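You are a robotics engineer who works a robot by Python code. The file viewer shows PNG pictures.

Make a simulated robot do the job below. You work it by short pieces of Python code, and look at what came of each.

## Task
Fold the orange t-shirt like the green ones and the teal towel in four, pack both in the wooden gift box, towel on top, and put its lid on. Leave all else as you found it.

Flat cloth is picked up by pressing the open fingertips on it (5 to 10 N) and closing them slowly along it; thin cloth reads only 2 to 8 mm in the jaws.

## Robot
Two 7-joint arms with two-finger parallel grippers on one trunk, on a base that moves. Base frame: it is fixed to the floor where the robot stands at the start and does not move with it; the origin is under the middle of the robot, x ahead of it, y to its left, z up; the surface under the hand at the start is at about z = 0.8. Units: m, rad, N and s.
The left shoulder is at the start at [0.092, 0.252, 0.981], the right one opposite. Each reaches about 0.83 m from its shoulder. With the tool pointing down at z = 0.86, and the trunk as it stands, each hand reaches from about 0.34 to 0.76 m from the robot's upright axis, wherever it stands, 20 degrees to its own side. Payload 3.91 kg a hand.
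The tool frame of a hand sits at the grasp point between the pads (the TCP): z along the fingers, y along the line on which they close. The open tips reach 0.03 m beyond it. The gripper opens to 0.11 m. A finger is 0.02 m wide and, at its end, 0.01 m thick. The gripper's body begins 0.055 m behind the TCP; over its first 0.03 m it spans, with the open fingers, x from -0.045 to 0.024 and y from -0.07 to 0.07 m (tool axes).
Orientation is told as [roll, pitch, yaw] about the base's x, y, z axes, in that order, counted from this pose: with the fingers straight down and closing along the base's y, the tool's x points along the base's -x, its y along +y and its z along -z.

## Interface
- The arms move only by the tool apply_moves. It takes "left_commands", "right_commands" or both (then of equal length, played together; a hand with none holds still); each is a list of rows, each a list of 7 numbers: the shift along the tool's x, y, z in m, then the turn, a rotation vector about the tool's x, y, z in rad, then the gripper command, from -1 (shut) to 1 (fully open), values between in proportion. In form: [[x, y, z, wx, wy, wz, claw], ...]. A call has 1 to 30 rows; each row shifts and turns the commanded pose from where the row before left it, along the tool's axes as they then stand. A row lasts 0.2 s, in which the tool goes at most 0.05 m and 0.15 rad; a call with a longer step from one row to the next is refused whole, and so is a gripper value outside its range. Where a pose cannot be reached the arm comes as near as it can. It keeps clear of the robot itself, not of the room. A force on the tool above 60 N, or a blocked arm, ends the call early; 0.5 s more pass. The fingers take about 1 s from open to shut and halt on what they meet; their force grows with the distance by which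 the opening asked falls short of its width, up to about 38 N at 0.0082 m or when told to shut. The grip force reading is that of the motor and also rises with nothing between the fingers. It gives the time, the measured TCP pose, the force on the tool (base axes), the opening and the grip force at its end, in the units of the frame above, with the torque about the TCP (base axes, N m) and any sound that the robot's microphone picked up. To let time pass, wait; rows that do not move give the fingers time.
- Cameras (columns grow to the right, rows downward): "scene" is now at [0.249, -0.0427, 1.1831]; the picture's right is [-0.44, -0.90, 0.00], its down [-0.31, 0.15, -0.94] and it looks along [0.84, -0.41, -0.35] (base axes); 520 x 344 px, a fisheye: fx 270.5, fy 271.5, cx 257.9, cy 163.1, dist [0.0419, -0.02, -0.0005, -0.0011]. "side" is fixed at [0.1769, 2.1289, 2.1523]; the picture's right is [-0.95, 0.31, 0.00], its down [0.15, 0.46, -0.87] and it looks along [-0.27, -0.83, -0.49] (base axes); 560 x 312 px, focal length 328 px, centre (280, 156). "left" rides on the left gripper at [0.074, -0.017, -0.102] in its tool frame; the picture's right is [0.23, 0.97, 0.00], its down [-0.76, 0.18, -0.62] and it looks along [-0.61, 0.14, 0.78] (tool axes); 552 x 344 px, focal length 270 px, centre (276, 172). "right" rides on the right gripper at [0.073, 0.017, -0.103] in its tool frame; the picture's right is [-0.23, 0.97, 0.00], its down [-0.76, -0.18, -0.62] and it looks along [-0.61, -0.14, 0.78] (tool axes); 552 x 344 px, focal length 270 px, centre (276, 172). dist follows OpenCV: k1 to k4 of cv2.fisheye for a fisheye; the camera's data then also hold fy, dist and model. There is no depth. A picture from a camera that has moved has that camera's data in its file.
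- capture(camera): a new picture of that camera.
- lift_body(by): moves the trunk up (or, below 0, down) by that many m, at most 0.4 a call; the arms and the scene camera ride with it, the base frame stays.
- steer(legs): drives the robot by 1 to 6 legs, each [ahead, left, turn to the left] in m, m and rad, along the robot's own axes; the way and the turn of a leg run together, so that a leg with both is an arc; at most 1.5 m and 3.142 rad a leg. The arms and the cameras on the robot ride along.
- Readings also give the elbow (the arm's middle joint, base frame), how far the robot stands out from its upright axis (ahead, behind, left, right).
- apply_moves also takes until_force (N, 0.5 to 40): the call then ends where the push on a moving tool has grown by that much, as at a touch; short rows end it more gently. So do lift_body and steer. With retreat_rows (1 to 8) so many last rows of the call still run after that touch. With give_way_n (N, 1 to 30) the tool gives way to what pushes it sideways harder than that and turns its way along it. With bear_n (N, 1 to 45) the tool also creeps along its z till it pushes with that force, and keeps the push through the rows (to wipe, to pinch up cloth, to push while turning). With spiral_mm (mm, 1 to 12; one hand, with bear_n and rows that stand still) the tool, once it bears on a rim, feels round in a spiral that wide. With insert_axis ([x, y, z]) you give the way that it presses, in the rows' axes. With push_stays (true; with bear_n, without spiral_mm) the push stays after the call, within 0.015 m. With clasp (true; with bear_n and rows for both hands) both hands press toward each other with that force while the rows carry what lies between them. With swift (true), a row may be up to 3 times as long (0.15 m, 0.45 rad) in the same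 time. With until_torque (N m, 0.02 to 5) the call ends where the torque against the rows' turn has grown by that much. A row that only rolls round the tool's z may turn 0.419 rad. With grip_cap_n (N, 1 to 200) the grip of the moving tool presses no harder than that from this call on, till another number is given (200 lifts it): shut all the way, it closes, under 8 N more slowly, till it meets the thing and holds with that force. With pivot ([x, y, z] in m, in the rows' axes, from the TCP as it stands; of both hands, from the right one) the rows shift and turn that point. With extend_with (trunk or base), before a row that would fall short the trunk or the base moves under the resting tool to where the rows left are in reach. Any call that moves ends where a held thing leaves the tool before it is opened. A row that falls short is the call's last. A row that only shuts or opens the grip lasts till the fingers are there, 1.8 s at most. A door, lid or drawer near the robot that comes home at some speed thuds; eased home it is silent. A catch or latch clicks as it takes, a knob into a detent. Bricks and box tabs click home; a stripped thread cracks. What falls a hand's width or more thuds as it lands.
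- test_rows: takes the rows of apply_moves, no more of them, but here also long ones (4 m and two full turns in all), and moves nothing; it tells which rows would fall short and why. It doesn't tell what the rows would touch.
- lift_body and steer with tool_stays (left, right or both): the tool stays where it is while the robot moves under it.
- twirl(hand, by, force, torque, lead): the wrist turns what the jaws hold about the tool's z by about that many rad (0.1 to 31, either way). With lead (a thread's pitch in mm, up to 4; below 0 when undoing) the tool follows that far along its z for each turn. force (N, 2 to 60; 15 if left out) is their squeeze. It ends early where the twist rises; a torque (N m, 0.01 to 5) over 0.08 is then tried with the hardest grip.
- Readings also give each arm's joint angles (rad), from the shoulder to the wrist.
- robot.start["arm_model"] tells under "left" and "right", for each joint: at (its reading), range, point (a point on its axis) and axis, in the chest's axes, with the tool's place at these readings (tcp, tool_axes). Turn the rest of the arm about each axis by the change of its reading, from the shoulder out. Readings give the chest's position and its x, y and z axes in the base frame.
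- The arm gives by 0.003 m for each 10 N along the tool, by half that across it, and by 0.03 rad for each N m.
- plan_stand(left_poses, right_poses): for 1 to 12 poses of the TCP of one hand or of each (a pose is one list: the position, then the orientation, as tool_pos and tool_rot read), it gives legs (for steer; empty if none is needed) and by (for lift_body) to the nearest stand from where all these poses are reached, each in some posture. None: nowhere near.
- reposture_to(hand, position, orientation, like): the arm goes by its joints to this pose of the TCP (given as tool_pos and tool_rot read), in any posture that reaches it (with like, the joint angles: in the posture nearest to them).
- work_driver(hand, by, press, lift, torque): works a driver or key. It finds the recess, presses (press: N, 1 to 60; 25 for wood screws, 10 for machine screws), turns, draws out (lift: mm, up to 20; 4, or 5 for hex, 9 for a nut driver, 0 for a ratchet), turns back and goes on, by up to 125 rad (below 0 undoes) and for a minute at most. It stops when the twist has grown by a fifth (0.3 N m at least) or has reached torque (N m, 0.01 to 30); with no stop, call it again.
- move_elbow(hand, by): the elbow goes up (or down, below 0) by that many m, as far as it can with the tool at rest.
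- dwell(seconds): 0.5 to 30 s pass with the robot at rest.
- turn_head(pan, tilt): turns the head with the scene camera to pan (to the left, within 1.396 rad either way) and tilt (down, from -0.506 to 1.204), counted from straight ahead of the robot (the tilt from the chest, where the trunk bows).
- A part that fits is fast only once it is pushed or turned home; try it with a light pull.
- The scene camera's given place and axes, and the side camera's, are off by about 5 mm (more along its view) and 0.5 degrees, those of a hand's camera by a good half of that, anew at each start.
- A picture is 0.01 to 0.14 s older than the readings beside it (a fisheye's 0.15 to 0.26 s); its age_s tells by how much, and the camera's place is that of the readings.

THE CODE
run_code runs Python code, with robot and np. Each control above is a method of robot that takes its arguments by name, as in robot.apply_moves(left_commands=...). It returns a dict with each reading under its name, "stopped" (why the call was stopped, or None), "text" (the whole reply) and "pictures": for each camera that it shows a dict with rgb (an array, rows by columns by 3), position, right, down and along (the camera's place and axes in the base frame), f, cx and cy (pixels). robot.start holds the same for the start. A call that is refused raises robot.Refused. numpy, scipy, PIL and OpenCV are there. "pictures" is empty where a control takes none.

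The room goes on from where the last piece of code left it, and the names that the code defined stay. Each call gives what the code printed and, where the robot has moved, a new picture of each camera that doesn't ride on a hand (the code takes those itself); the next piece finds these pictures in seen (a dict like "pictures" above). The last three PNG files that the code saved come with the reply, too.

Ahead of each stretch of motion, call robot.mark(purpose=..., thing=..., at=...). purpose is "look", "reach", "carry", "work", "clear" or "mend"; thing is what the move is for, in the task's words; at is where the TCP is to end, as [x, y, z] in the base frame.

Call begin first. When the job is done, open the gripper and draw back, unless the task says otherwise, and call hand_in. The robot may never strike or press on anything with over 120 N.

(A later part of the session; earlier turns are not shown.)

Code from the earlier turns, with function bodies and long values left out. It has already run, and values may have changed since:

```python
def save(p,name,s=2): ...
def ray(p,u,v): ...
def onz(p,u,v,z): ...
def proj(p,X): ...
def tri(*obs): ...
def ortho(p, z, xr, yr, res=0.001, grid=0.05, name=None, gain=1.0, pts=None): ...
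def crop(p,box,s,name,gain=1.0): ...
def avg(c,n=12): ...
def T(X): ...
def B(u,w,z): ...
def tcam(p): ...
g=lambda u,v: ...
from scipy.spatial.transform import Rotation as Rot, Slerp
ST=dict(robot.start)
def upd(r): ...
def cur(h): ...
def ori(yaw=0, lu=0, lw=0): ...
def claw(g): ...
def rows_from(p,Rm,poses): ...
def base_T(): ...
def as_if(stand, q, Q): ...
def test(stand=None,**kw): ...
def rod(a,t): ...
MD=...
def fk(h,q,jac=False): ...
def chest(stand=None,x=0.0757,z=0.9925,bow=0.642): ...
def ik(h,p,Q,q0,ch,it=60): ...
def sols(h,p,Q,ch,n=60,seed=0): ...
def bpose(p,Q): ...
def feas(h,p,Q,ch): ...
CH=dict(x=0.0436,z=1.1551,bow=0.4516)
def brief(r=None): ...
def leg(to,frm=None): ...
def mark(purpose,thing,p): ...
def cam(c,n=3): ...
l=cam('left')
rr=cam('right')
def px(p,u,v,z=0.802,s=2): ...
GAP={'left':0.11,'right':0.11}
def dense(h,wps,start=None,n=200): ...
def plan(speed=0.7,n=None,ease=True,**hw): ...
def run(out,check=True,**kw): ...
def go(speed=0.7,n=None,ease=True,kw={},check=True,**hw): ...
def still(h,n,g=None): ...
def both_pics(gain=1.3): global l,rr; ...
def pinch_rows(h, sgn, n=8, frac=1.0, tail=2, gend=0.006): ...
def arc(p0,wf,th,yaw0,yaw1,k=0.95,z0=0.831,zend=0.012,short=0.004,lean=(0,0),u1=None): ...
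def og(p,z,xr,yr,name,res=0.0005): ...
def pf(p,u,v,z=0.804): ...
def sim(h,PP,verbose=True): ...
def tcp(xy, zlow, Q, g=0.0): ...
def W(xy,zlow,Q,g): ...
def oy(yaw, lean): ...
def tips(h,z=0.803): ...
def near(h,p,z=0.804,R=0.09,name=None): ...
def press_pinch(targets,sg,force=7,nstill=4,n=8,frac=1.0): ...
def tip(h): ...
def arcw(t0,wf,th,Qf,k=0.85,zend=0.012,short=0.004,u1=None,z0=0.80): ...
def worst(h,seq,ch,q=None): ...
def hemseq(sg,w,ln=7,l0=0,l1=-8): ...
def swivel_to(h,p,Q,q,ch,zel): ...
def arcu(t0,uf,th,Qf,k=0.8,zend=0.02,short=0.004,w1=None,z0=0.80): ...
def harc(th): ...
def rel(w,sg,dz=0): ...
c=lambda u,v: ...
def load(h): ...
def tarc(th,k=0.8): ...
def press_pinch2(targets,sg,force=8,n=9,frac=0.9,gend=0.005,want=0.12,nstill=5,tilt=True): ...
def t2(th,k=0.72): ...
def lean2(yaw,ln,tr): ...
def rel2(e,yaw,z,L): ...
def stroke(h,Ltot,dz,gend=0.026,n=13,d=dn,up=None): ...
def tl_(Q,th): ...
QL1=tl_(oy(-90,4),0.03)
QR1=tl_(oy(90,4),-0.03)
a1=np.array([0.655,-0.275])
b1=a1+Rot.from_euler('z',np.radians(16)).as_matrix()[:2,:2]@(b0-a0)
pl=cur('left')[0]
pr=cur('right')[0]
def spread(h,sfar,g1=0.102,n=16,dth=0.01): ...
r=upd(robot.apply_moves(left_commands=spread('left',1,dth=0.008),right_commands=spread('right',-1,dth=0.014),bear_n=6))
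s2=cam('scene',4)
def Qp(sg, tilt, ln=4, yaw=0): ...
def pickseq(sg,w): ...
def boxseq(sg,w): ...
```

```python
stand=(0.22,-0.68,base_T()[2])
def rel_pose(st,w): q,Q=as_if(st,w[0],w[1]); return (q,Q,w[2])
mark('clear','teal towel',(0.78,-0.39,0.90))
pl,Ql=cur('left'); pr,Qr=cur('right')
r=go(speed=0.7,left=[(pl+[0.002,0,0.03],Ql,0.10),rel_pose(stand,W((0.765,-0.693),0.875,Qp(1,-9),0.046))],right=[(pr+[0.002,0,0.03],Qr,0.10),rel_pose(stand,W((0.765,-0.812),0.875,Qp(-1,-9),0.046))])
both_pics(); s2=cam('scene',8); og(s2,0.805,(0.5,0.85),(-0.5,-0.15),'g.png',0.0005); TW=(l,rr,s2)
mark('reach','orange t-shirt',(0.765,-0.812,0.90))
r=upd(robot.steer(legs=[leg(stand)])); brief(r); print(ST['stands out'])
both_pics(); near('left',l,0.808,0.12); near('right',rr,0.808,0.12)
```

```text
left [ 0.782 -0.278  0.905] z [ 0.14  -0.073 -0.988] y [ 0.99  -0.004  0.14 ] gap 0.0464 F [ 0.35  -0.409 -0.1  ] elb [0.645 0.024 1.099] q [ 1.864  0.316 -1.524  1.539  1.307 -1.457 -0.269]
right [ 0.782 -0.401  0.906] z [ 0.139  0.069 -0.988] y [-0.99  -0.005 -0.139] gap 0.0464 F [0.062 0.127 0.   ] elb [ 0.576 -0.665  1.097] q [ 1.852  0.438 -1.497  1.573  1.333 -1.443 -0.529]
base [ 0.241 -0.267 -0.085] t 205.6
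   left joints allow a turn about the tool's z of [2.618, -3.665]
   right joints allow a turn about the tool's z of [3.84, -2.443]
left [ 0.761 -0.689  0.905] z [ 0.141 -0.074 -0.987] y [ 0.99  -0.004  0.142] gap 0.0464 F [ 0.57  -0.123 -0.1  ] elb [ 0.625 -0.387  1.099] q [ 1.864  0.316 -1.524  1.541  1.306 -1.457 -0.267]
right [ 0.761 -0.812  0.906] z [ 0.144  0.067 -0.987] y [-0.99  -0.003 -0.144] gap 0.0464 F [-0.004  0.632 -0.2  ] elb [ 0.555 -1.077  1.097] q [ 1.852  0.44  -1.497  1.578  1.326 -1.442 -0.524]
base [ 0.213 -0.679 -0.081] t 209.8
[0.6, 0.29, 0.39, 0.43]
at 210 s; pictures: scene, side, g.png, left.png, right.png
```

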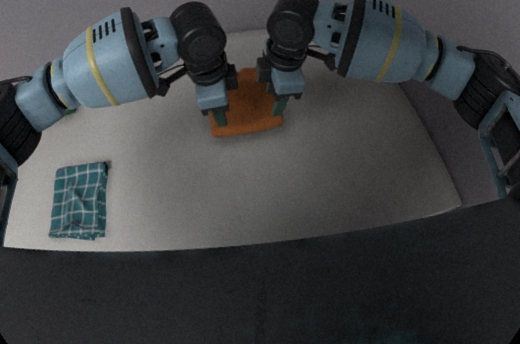

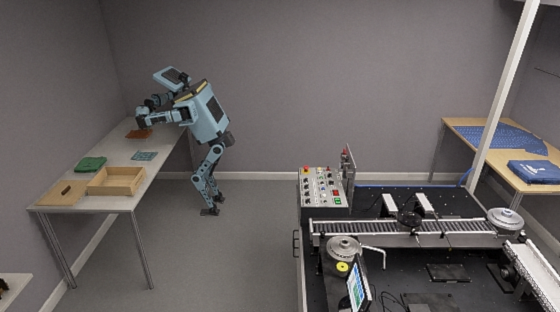

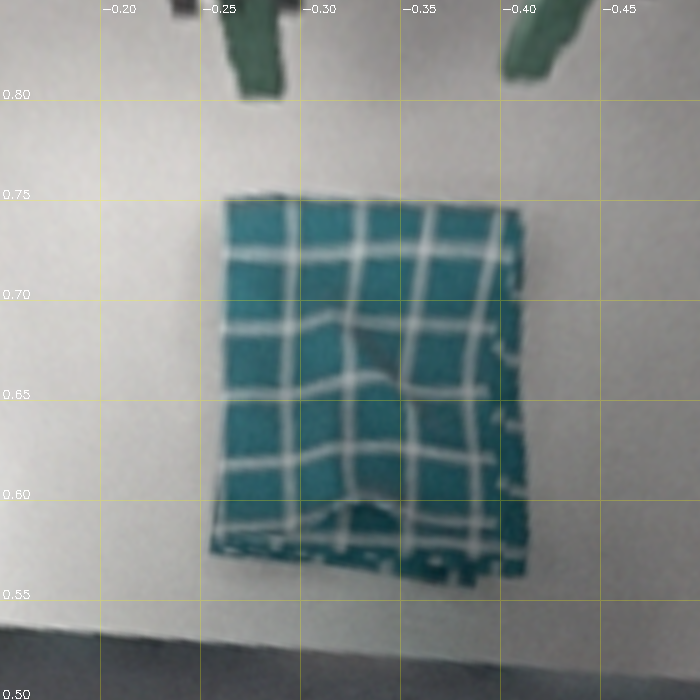

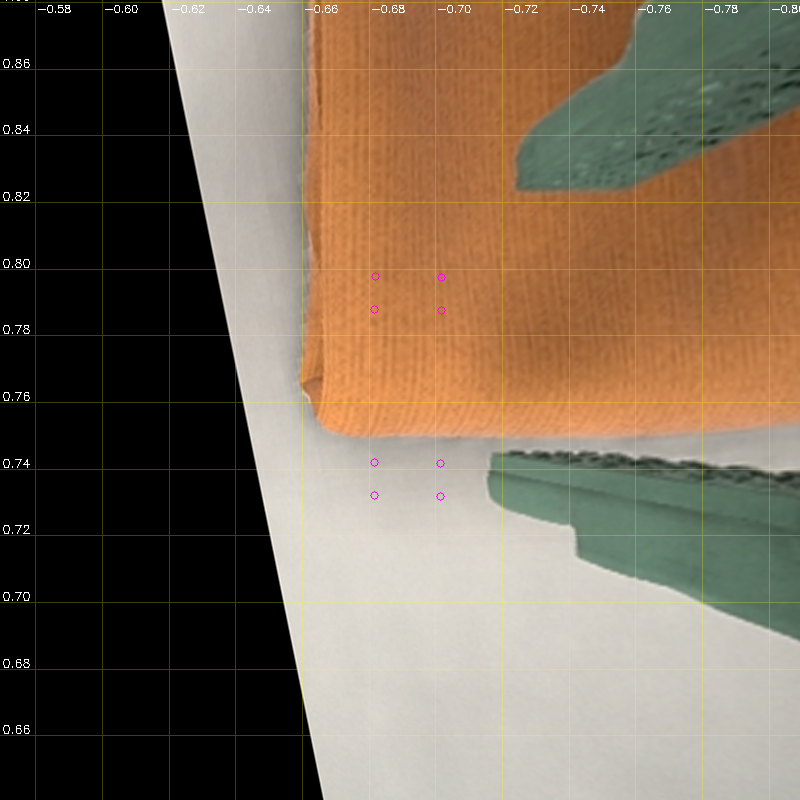

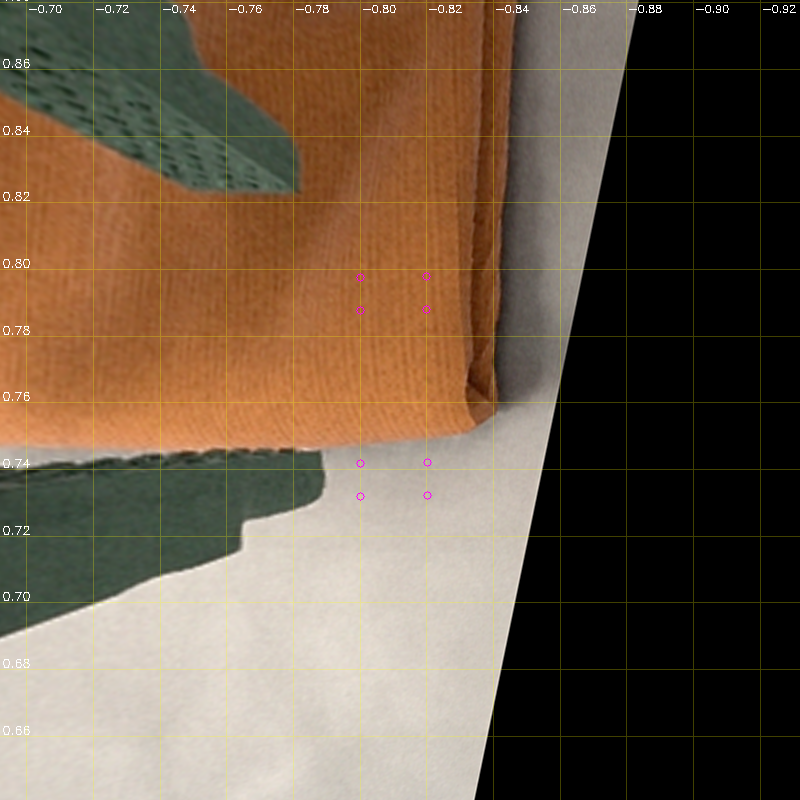

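```python
def Wpad(sg,w,ui,zi,tilt,g,ln=4,far=True,yaw=0):
    # pose from the inner finger's pad edge (ui,w,zi); far=True: the inner finger is the far one
    Q=Qp(sg,tilt,ln,yaw); f=Q[:,1]*sg*(1 if far else -1)
    return (np.array([ui,w,zi])-f*g/2-0.03*Q[:,2],Q,g)
mark('work','orange t-shirt, pinch at the fold',(0.765,-0.812,0.835))
wl_,wr_=-0.69,-0.81
r=go(speed=0.5,left=[Wpad(1,wl_,0.795,0.84,-8,0.052),Wpad(1,wl_,0.795,0.815,-8,0.052)],right=[Wpad(-1,wr_,0.795,0.84,-8,0.052),Wpad(-1,wr_,0.795,0.813,-8,0.052)])
Z={h:load(h) for h in('left','right')}
def bal(h,sg):
    F,M,Mt=load(h); Fz=F[2]-Z[h][0][2]; y=(Mt[0]-Z[h][2][0])/Fz; return round(Fz,1),round(y*sg/(ST[h+'_finger_gap']/2+0.003),2)
def padz(h,sg):
    p,Q=cur(h); g=ST[h+'_finger_gap']; c=p+0.03*Q[:,2]; return c+sg*Q[:,1]*g/2, c-sg*Q[:,1]*g/2
r=upd(robot.apply_moves(left_commands=still('left',7),right_commands=still('right',7),bear_n=8)); brief(r)
print(bal('left',1),bal('right',-1),padz('left',1),padz('right',-1))
both_pics()
```

```text
left [ 0.765 -0.688  0.842] z [ 0.142 -0.071 -0.987] y [ 0.99  -0.004  0.142] gap 0.0524 F [ 0.508 -0.25   0.1  ] elb [ 0.618 -0.393  1.065] q [ 1.765  0.298 -1.567  1.468  1.216 -1.365 -0.298]
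right [ 0.765 -0.813  0.838] z [ 0.135  0.068 -0.989] y [-0.991 -0.003 -0.135] gap 0.0524 F [0.095 0.032 0.4  ] elb [ 0.55  -1.068  1.063] q [ 1.744  0.408 -1.536  1.491  1.244 -1.346 -0.56 ]
base [ 0.213 -0.679 -0.081] t 211.1
   left joints allow a turn about the tool's z of [2.618, -4.014]
   right joints allow a turn about the tool's z of [4.363, -2.443]
left [ 0.766 -0.689  0.834] z [ 0.146 -0.069 -0.987] y [ 0.989 -0.004  0.146] gap 0.0521 F [0.439 0.572 8.   ] elb [ 0.617 -0.395  1.061] q [ 1.751  0.291 -1.571  1.45   1.204 -1.353 -0.304]
right [ 0.767 -0.812  0.83 ] z [ 0.142  0.068 -0.988] y [-0.99  -0.001 -0.142] gap 0.0524 F [-1.479 -1.243  7.9  ] elb [ 0.55  -1.064  1.058] q [ 1.73   0.4   -1.541  1.471  1.229 -1.33  -0.565]
base [ 0.213 -0.679 -0.081] t 212.8
   left_mean force [0.17, 0.29, 4.89]
   right_mean force [-0.66, -0.17, 3.62]
   left joints allow a turn about the tool's z of [2.618, -4.014]
   right joints allow a turn about the tool's z of [4.363, -2.443]
(np.float64(-7.9), np.float64(0.1)) (np.float64(-7.7), np.float64(0.25)) (array([ 0.796, -0.692,  0.808]), array([ 0.745, -0.691,  0.8  ])) (array([ 0.797, -0.81 ,  0.804]), array([ 0.745, -0.81 ,  0.797]))
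at 213 s; pictures: scene, side, left.png, right.png
```

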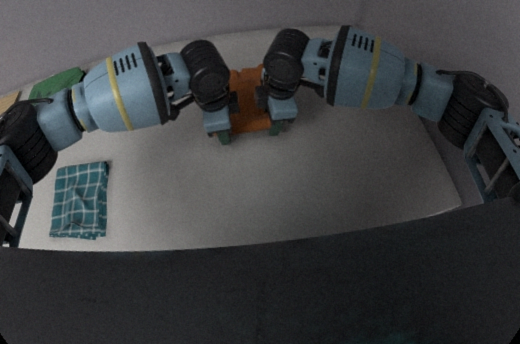

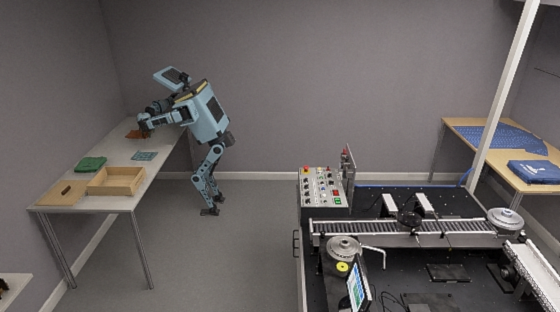

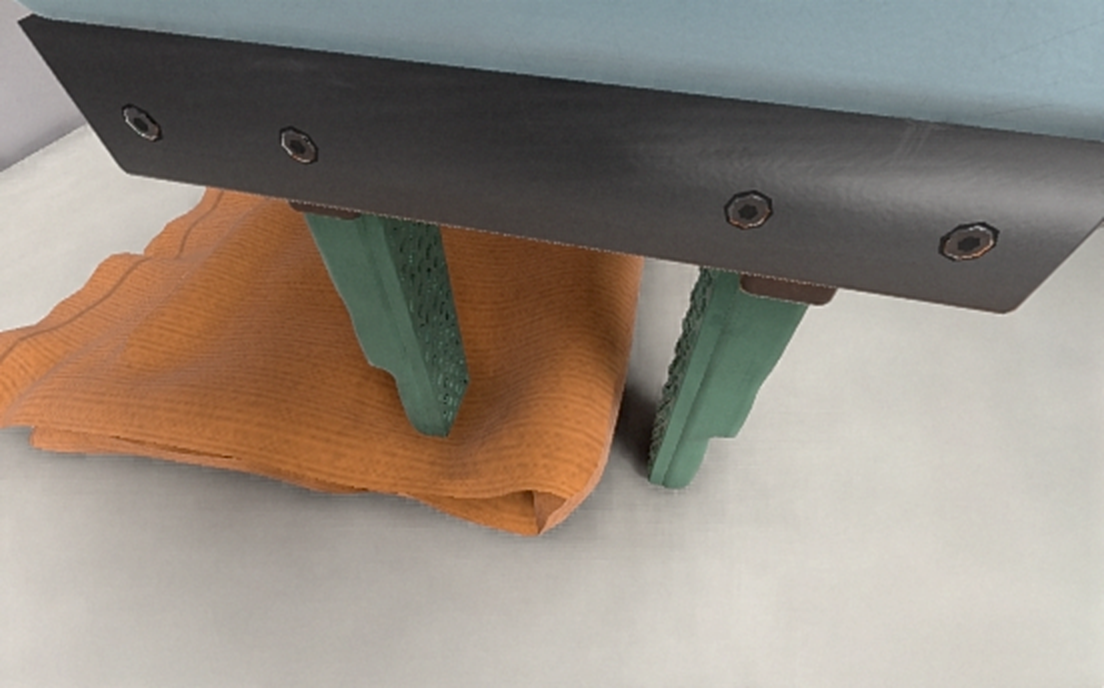

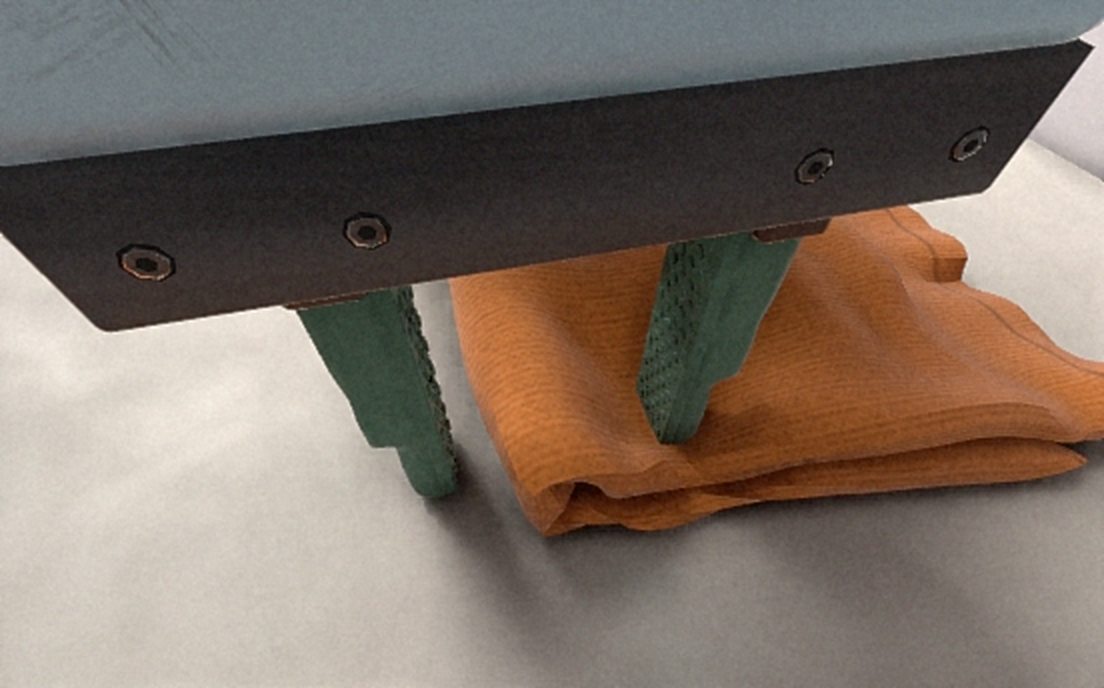

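```python
def scoop_rows(h,sg,t=0.0082,g0=0.052,gend=0.014,n=10,cap=17,far=True,tilt0=None):
    p0,Q0=cur(h); f=Q0[:,1]*sg*(1 if far else -1); piv=p0+0.03*Q0[:,2]+f*g0/2
    a0=np.arcsin(t/(g0+0.006)); ps=[]; ax=np.cross([0,0,1.],f); ax/=np.linalg.norm(ax)
    for g in np.linspace(g0,gend,n+1)[1:]:
        a=min(np.arcsin(min(0.9,t/(g+0.006))),np.radians(cap))-a0
        M=Rot.from_rotvec(-ax*a).as_matrix(); Q=M@Q0
        ps.append((piv-(M@f)*g/2-0.03*Q[:,2],Q,g))
    ps+=[(ps[-1][0],ps[-1][1],max(0,gend-0.005)),(ps[-1][0],ps[-1][1],0),(ps[-1][0],ps[-1][1],0)]
    return rows_from(p0,Q0,ps),ps
rl,pl_=scoop_rows('left',1); rr_,pr_=scoop_rows('right',-1); print(pl_[-1][0],pl_[-1][1][:,2],pr_[-1][1][:,2])
r=upd(robot.apply_moves(left_commands=rl,right_commands=rr_,bear_n=8)); GAP.update(left=0,right=0); brief(r)
print(padz('left',1),padz('right',-1))
both_pics(); s2=cam('scene',4); save(np.clip(s2['rgb']*1.8,0,255).astype(np.uint8),'scene.png',2)
```

```text
[ 0.781 -0.689  0.834] [ 0.296 -0.07  -0.953] [ 0.292  0.068 -0.954]
left [ 0.78  -0.691  0.834] z [ 0.299 -0.078 -0.951] y [ 0.954 -0.003  0.3  ] gap 0.0097 F [-1.42  -0.483  7.6  ] elb [ 0.617 -0.391  1.06 ] q [ 1.751  0.304 -1.6    1.504  1.04  -1.297 -0.225]
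right [ 0.781 -0.811  0.832] z [ 0.3    0.074 -0.951] y [-0.953 -0.002 -0.301] gap 0.0111 F [-0.511  0.882  9.   ] elb [ 0.546 -1.072  1.055] q [ 1.719  0.426 -1.553  1.538  1.065 -1.243 -0.49 ]
base [ 0.213 -0.679 -0.081] t 216.2
   left_mean force [-1.28, -0.03, 7.97]
   right_mean force [-0.59, 1.23, 8.65]
   left joints allow a turn about the tool's z of [2.793, -4.014]
   right joints allow a turn about the tool's z of [4.363, -2.618]
(array([ 0.794, -0.693,  0.807]), array([ 0.785, -0.693,  0.804])) (array([ 0.795, -0.808,  0.805]), array([ 0.785, -0.808,  0.802]))
at 216 s; pictures: scene, side, left.png, right.png, scene.png
```

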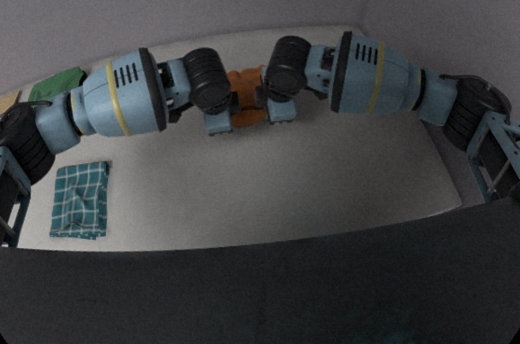

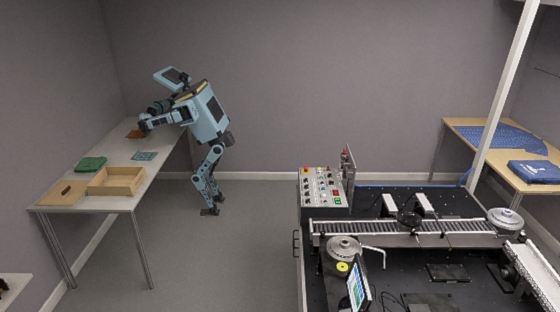

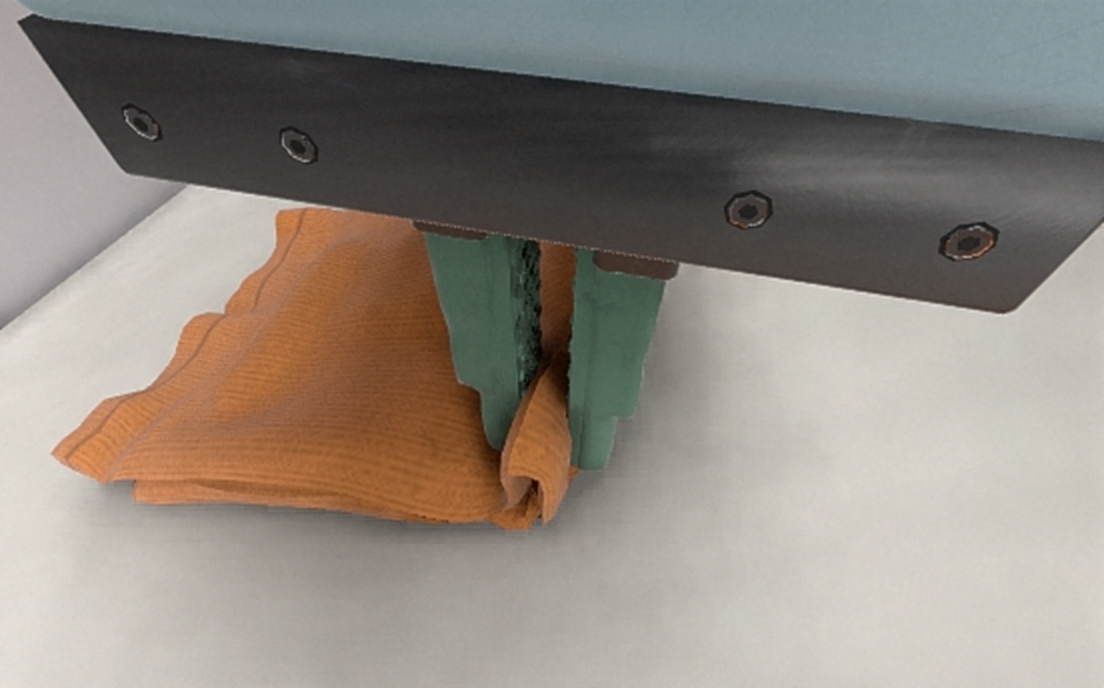

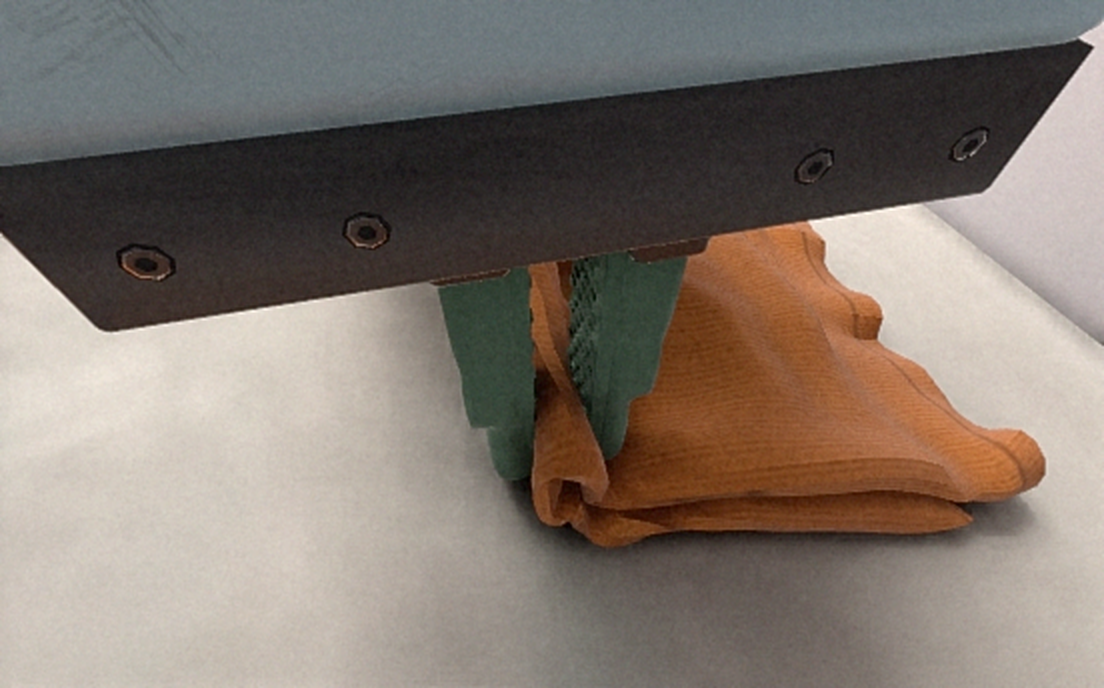

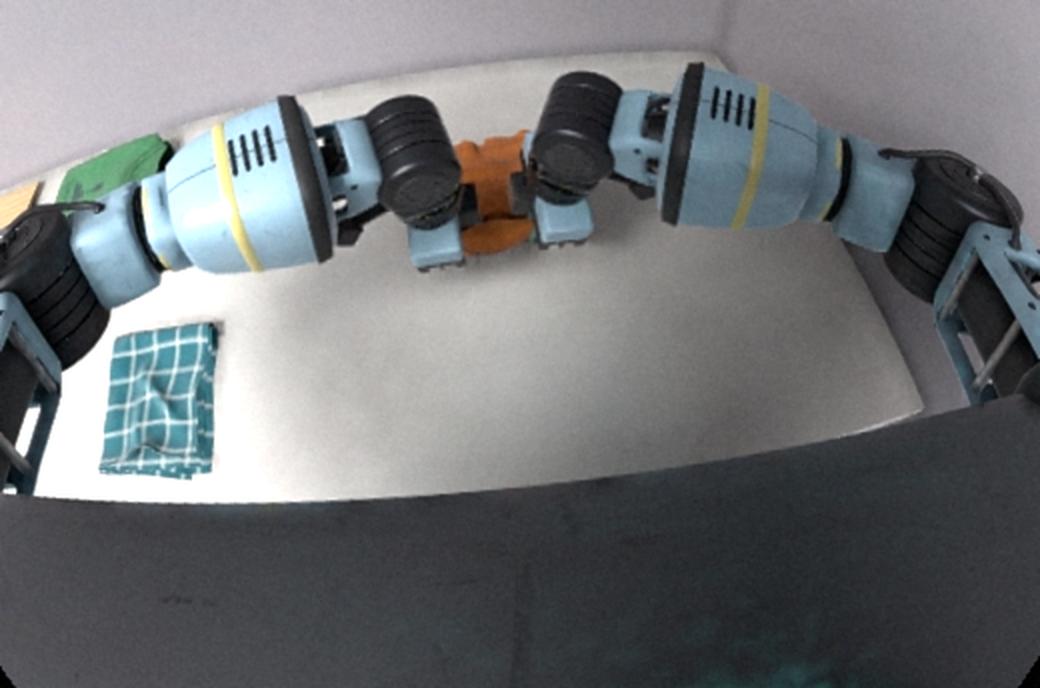

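```python
both_pics()
brief()
print(tip('left'),tip('right'))
def hp(u,z,tilt,wc=-0.751,sp=0.118):
    return dict(left=W((u,wc+sp/2),z,Qp(1,tilt),0),right=W((u,wc-sp/2),z,Qp(-1,tilt),0))
def path(pts,**k):
    H=[hp(*p,**k) for p in pts]; return dict(left=[h['left'] for h in H],right=[h['right'] for h in H])
P=path([(0.80,0.85,-14),(0.83,0.95,-5),(0.80,1.05,0),(0.72,1.11,0)])
out,PP=plan(0.6,**P); print(len(out['left_commands'])); print(robot.test_rows(**out)['text'])
```

```text
left [ 0.78  -0.691  0.834] z [ 0.299 -0.078 -0.951] y [ 0.954 -0.003  0.3  ] gap 0.0097 F [-1.42  -0.483  7.6  ] elb [ 0.617 -0.391  1.06 ] q [ 1.751  0.304 -1.6    1.504  1.04  -1.297 -0.225]
right [ 0.781 -0.811  0.832] z [ 0.3    0.074 -0.951] y [-0.953 -0.002 -0.301] gap 0.0111 F [-0.511  0.882  9.   ] elb [ 0.546 -1.072  1.055] q [ 1.719  0.426 -1.553  1.538  1.065 -1.243 -0.49 ]
base [ 0.213 -0.679 -0.081] t 216.2
[ 0.789 -0.693  0.806] [ 0.79  -0.808  0.803]
16
every row is in reach
at 216 s; pictures: scene, side, left.png, right.png
```

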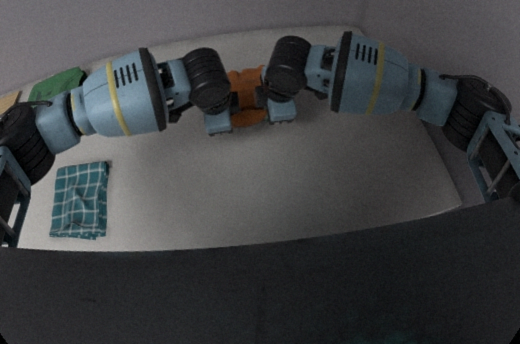

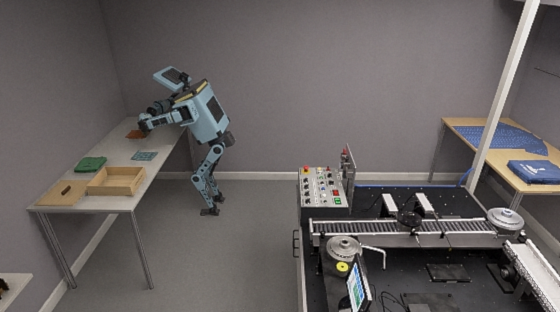

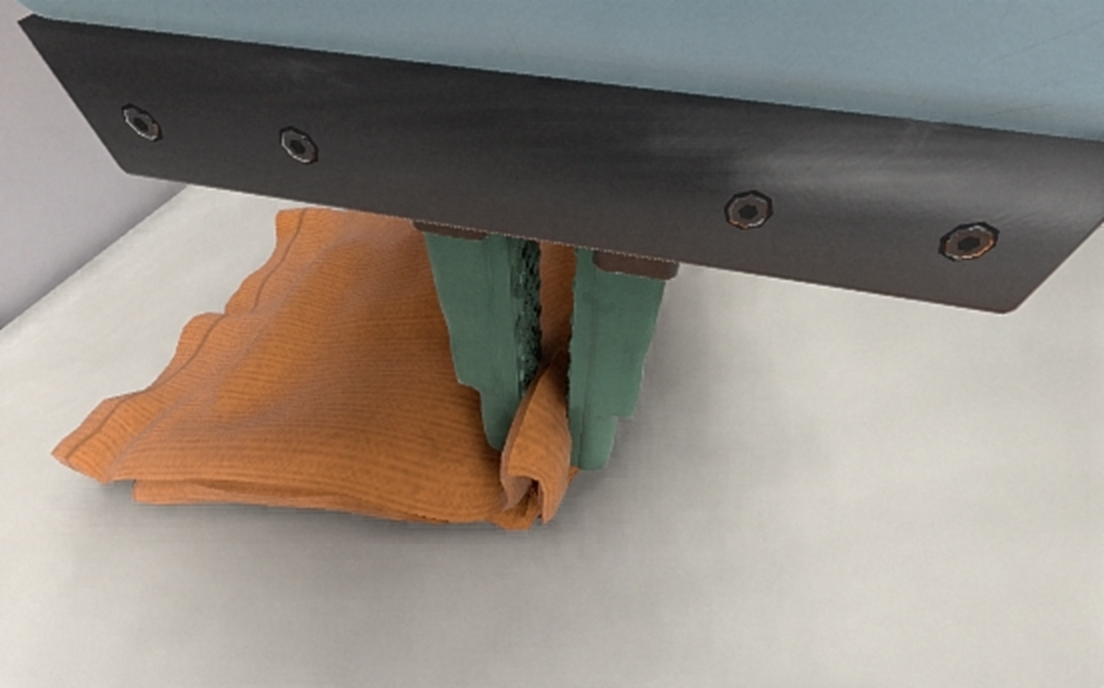

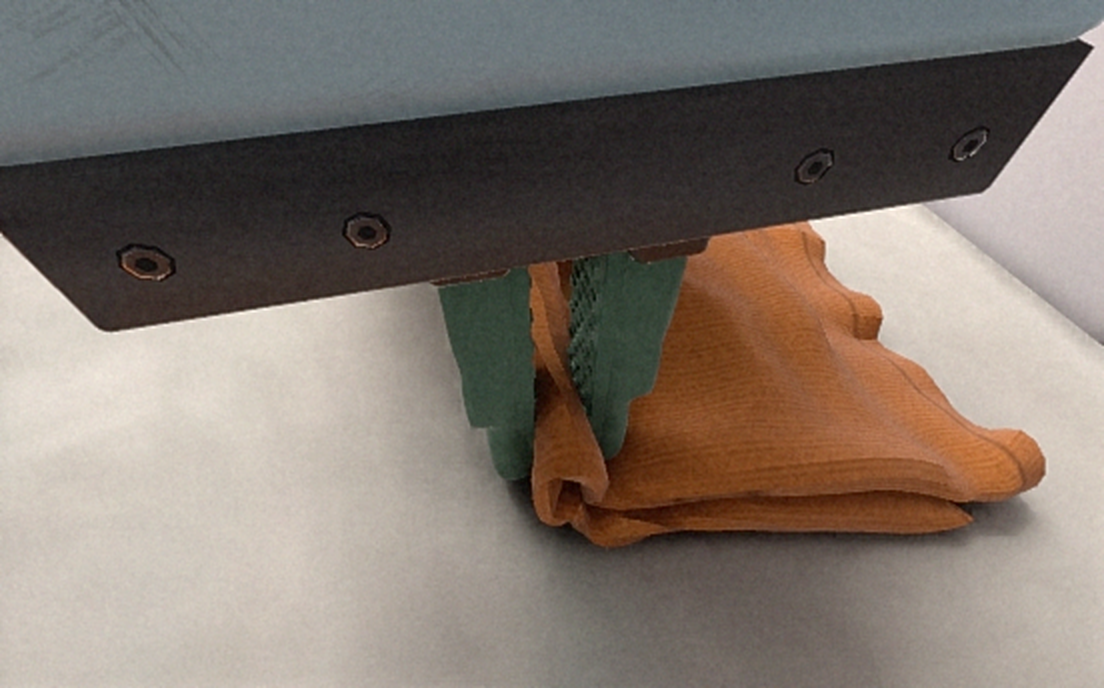

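```python
P=path([(0.797,0.85,-14),(0.825,0.95,-5),(0.81,1.04,0),(0.76,1.11,0)])
out,PP=plan(0.55,**P)
oL=sim('left',PP['left']); oR=sim('right',PP['right'])
print(oR.round(3))
```

```text
left err 0.0 elbow w min -0.438 worst -0.736 elbow z min 1.067 j2min 0.16 j4 1.1 1.5 j7 -0.54 -0.24
right err 0.0 elbow w min -1.072 worst -1.073 elbow z min 1.062 j2min 0.23 j4 1.1 1.53 j7 -0.78 -0.51
[[ 0.    -1.072 -1.073  1.062  0.424  1.534 -0.506]
 [ 0.    -1.071 -1.071  1.071  0.42   1.523 -0.526]
 [ 0.    -1.069 -1.069  1.08   0.411  1.503 -0.551]
 [ 0.    -1.063 -1.064  1.091  0.393  1.462 -0.588]
 [ 0.    -1.055 -1.056  1.103  0.365  1.394 -0.637]
 [ 0.    -1.044 -1.045  1.115  0.33   1.311 -0.69 ]
 [ 0.    -1.033 -1.035  1.128  0.295  1.229 -0.737]
 [ 0.    -1.026 -1.028  1.142  0.272  1.177 -0.762]
 [ 0.    -1.021 -1.024  1.155  0.258  1.147 -0.772]
 [ 0.    -1.018 -1.02   1.168  0.246  1.121 -0.777]
 [ 0.    -1.014 -1.017  1.18   0.235  1.098 -0.779]
 [ 0.    -1.015 -1.018  1.19   0.238  1.107 -0.764]
 [ 0.    -1.02  -1.024  1.198  0.253  1.146 -0.732]
 [ 0.    -1.026 -1.03   1.205  0.271  1.194 -0.693]
 [ 0.    -1.031 -1.036  1.21   0.288  1.241 -0.656]
 [ 0.    -1.036 -1.041  1.214  0.302  1.28  -0.624]]
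at 216 s; pictures: none, as the robot has not moved
```

```python
mark('carry','orange t-shirt',(0.76,-0.692,1.148))
r=run(out)
both_pics()
s2=cam('scene'); sd=cam('side')
```

```text
left [ 0.763 -0.692  1.137] z [-0.007 -0.061 -0.998] y [ 1.     0.003 -0.007] gap 0.0089 F [ 0.36 -1.99  0.1 ] elb [ 0.619 -0.423  1.236] q [ 2.276  0.208 -1.407  1.234  1.773 -1.799 -0.403]
right [ 0.764 -0.813  1.136] z [-0.009  0.068 -0.998] y [-1.     0.008  0.01 ] gap 0.01 F [ 0.369  1.71  -0.5  ] elb [ 0.562 -1.038  1.233] q [ 2.271  0.314 -1.415  1.265  1.787 -1.813 -0.641]
base [ 0.213 -0.679 -0.081] t 219.9
   left joints allow a turn about the tool's z of [2.618, -3.491]
   right joints allow a turn about the tool's z of [3.665, -2.269]
at 222 s; pictures: scene, side, left.png, right.png
```

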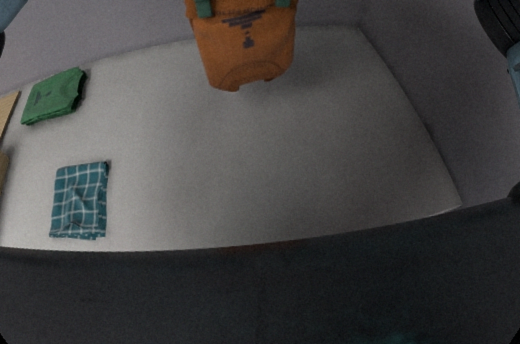

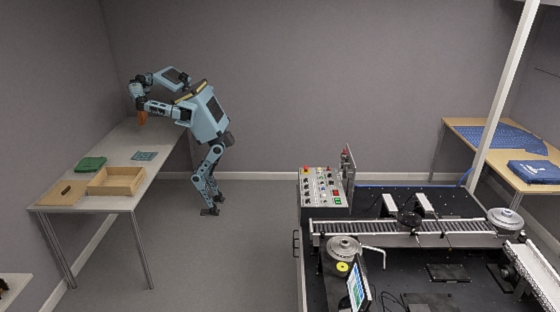

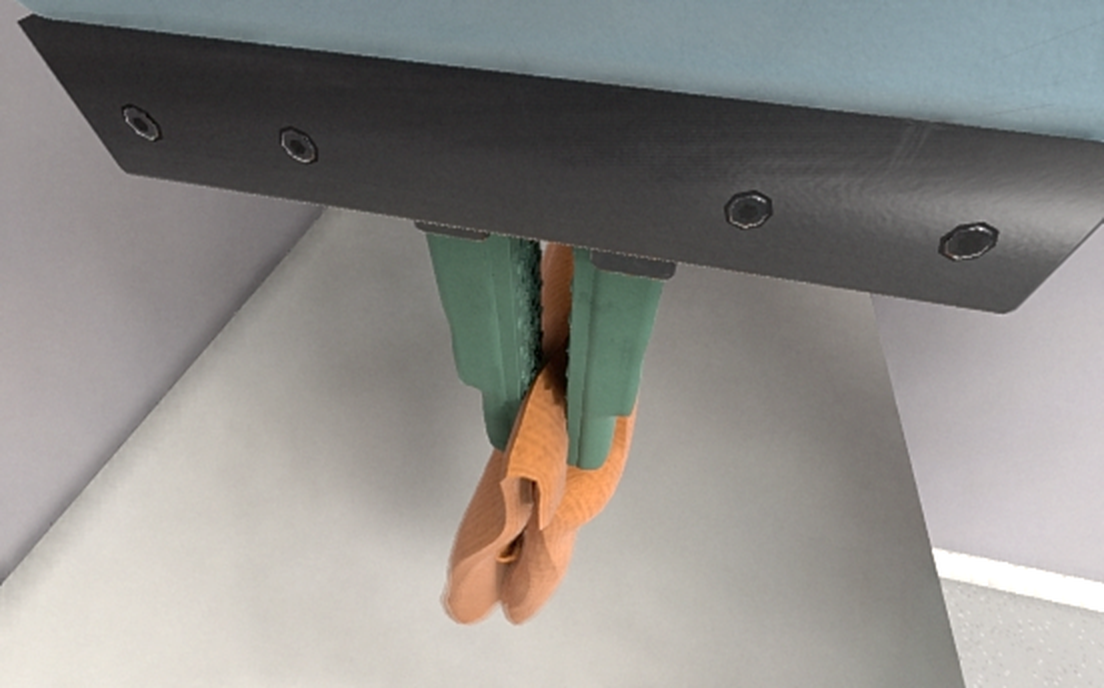

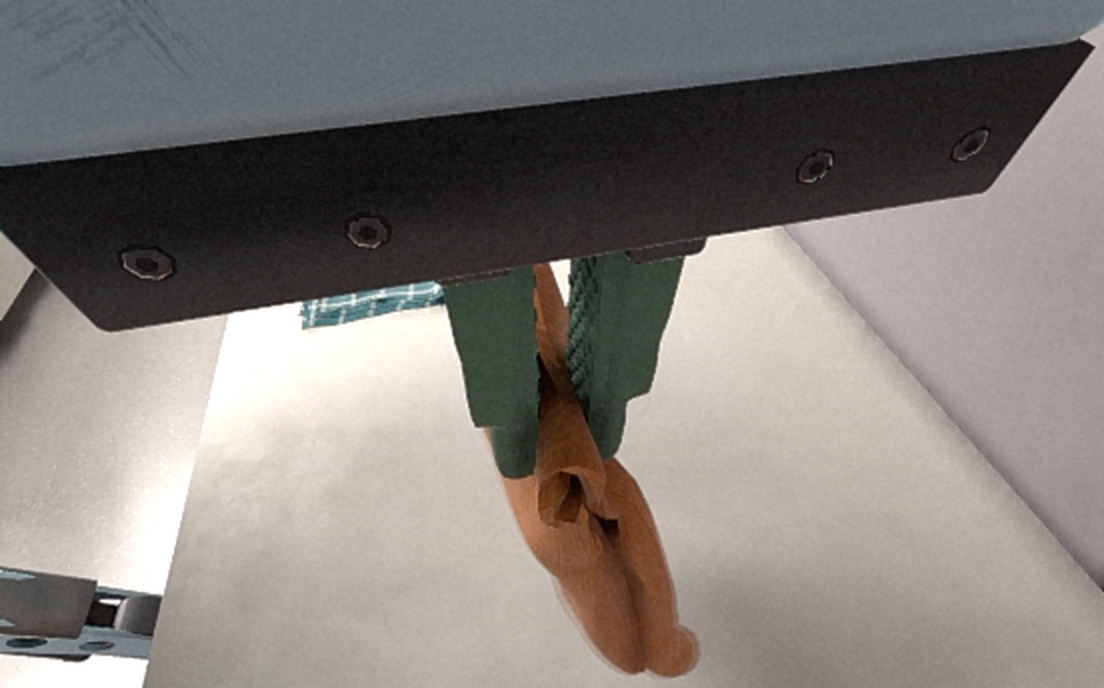

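```python
s2=cam('scene',6)
from PIL import Image
a=s2['rgb'][0:120,160:330].astype(float); a=np.clip(255*(a/140)**0.8,0,255).astype(np.uint8)
Image.fromarray(a).resize((170*6,120*6),Image.BICUBIC).save('c1.png')
sd=cam('side',6); a=sd['rgb'][60:200,40:220]
Image.fromarray(a.astype(np.uint8)).resize((180*6,140*6),Image.BICUBIC).save('c2.png')
```

```text
at 222 s; pictures: c1.png, c2.png
```

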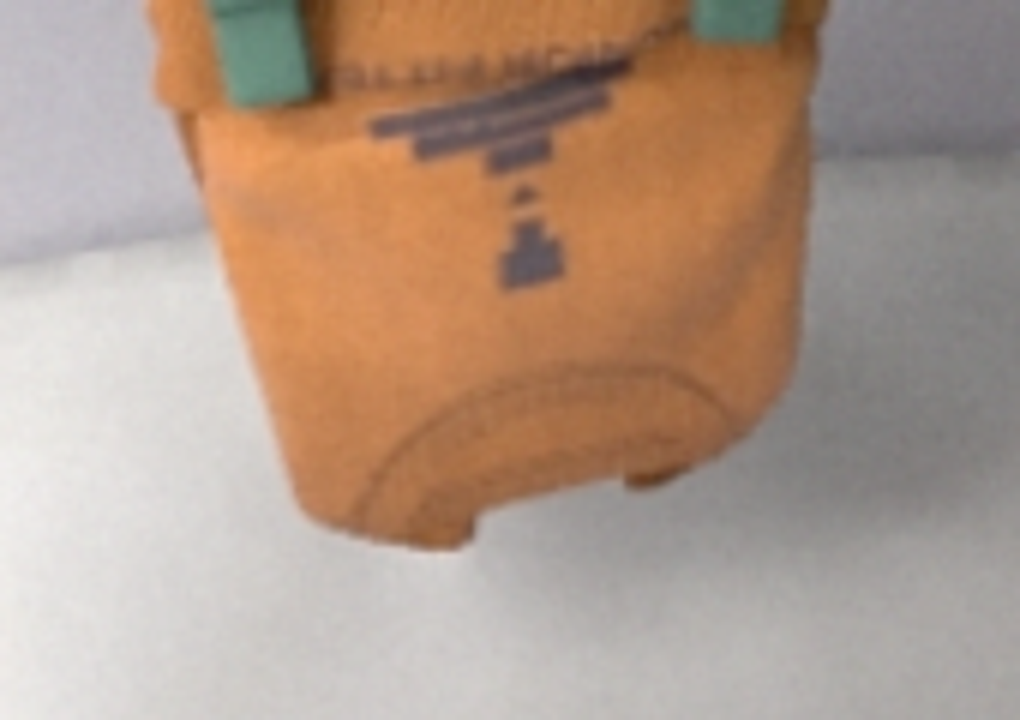

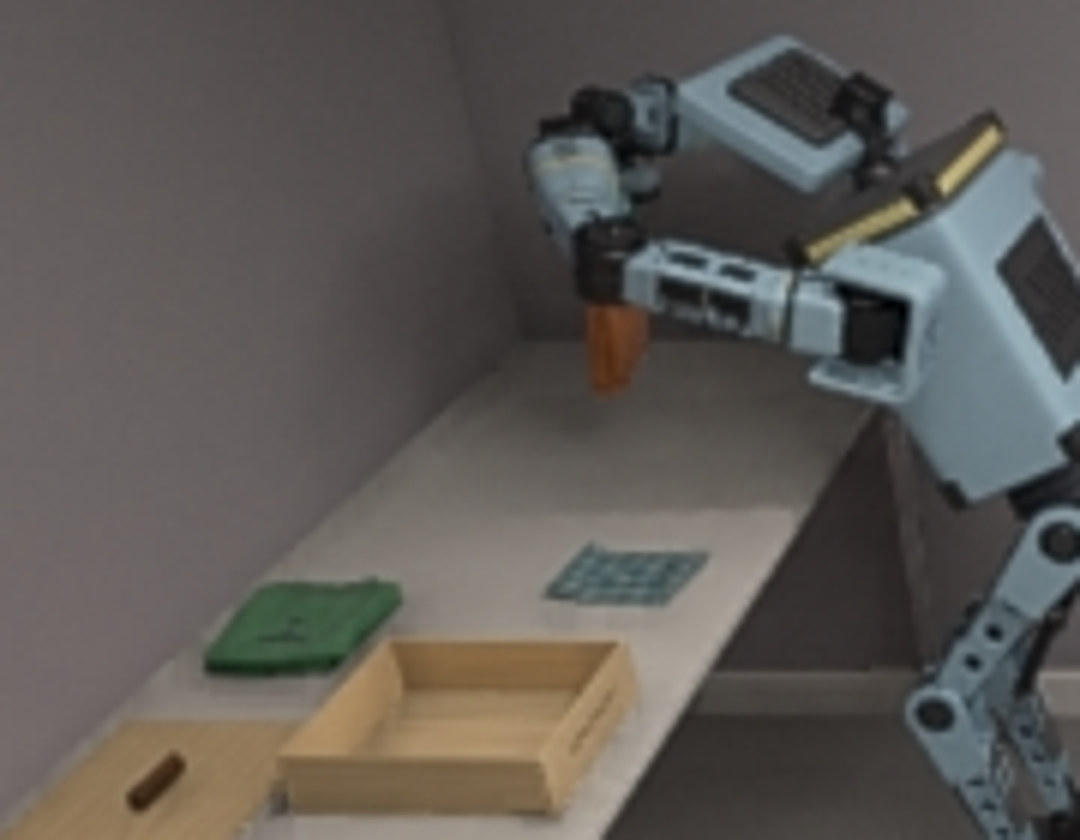

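```python
print(tri((s2,160+430/6-.5,548/6-.5),(sd,40+605/6-.5,60+395/6-.5)))
def onu(p,a,b,u):
    d=ray(p,a,b); o=np.array(p['position']); return o+d*(u-o[0])/d[0]
for a,b in[(430,548),(300,510),(660,485),(760,425),(800,360),(550,490),(160,100),(820,30)]:
    print((a,b),onu(s2,160+a/6-.5,b/6-.5,0.76))
print(ST['robot x, y, heading'],[ (k,ST[k]) for k in ST if 'stand' in k or 'head' in k])
```

```text
(array([ 0.816, -0.723,  0.902]), [0.0139, 0.0139])
(430, 548) [ 0.76  -0.721  0.937]
(300, 510) [ 0.76  -0.683  0.962]
(660, 485) [ 0.76  -0.794  0.951]
(760, 425) [ 0.76  -0.825  0.972]
(800, 360) [ 0.76  -0.835  0.996]
(550, 490) [ 0.76  -0.759  0.955]
(160, 100) [ 0.76  -0.667  1.106]
(820, 30) [ 0.76  -0.83   1.106]
[-0.0176, -0.7116, -0.409] [('robot x, y, heading', [-0.0176, -0.7116, -0.409]), ('stands out', [0.61, 0.29, 0.36, 0.4]), ('head pan, tilt', [-0.101, 1.051])]
at 222 s; pictures: none, as the robot has not moved
```

```python
ch0=CH
for st in [(0.21,0.10,0.0),(0.18,0.10,0.0),(0.15,0.10,0.0)]:
    Pp=path([(0.70,1.10,0),(0.58,1.05,0),(0.555,1.0,0),(0.66,0.90,0),(0.76,0.82,-5)],wc=0.10)
    for h in('left','right'):
        o=worst(h,Pp[h],chest(st,**CH),ST[h+'_joint angles']); print(st,h,'err',o[:,0].round(3),'j4',o[:,5].round(2),'j7',o[:,6].round(2),'elz',o[:,3].round(2))
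    print(test(st,**Pp)['text'][:300])
print(MD['left']['rg'])
```

```text
(0.21, 0.1, 0.0) left err [0. 0. 0. 0. 0.] j4 [1.57 2.08 2.21 1.87 1.48] j7 [-0.31  0.08  0.17 -0.16 -0.42] elz [1.23 1.21 1.18 1.12 1.08]
(0.21, 0.1, 0.0) right err [0. 0. 0. 0. 0.] j4 [1.57 2.08 2.21 1.87 1.48] j7 [-0.31  0.07  0.17 -0.16 -0.42] elz [1.23 1.21 1.19 1.13 1.09]
every row is in reach
(0.18, 0.1, 0.0) left err [0. 0. 0. 0. 0.] j4 [1.44 1.98 2.11 1.76 1.33] j7 [-0.4  -0.01  0.07 -0.25 -0.52] elz [1.23 1.21 1.18 1.12 1.08]
(0.18, 0.1, 0.0) right err [0. 0. 0. 0. 0.] j4 [1.44 1.98 2.11 1.76 1.33] j7 [-0.41 -0.02  0.07 -0.25 -0.52] elz [1.23 1.21 1.19 1.13 1.09]
every row is in reach
(0.15, 0.1, 0.0) left err [0. 0. 0. 0. 0.] j4 [1.29 1.88 2.01 1.63 1.16] j7 [-0.51 -0.11 -0.02 -0.34 -0.63] elz [1.23 1.2  1.18 1.12 1.08]
(0.15, 0.1, 0.0) right err [0. 0. 0. 0. 0.] j4 [1.29 1.88 2.01 1.63 1.16] j7 [-0.51 -0.11 -0.02 -0.34 -0.63] elz [1.23 1.21 1.18 1.13 1.09]
every row is in reach
[[-1.152  2.967]
 [-0.401  2.566]
 [-2.566  2.566]
 [ 0.035  2.513]
 [-2.862  2.862]
 [-2.007  2.007]
 [-3.002  3.002]]
at 222 s; pictures: scene, side
```

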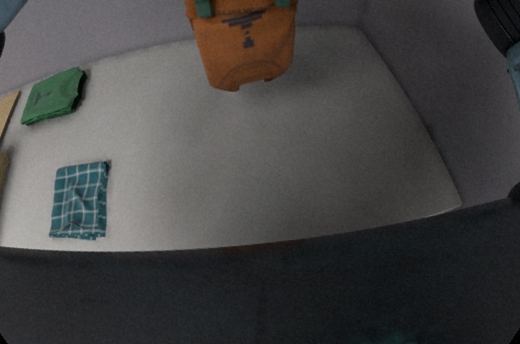

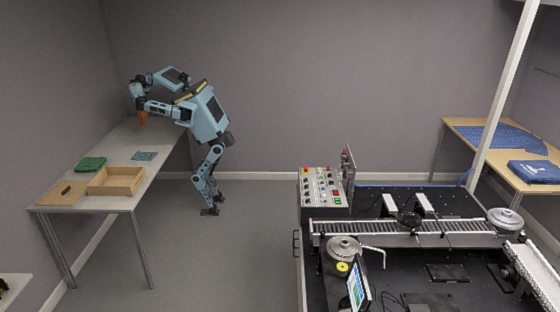

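```python
st=(0.175,0.10,0.0)
mark('carry','orange t-shirt',(0.725,0.13,1.137))
r=upd(robot.steer(legs=[leg(st)])); brief(r)
both_pics(); s2=cam('scene',4)
a=np.clip(255*(s2['rgb'].astype(float)/170)**0.8,0,255).astype(np.uint8); save(a,'sc.png')
```

```text
left [0.73  0.135 1.137] z [-0.002 -0.061 -0.998] y [ 0.997  0.08  -0.007] gap 0.0089 F [ 0.107 -1.865 -0.5  ] elb [0.566 0.392 1.235] q [ 2.274  0.208 -1.407  1.232  1.773 -1.799 -0.405]
right [0.739 0.015 1.135] z [-0.016  0.065 -0.998] y [-0.998 -0.069  0.012] gap 0.01 F [-0.229  1.295 -0.5  ] elb [ 0.556 -0.226  1.233] q [ 2.271  0.312 -1.417  1.264  1.787 -1.813 -0.641]
base [ 0.18  0.1  -0.01] t 229.3
at 230 s; pictures: scene, side, left.png, right.png, sc.png
```

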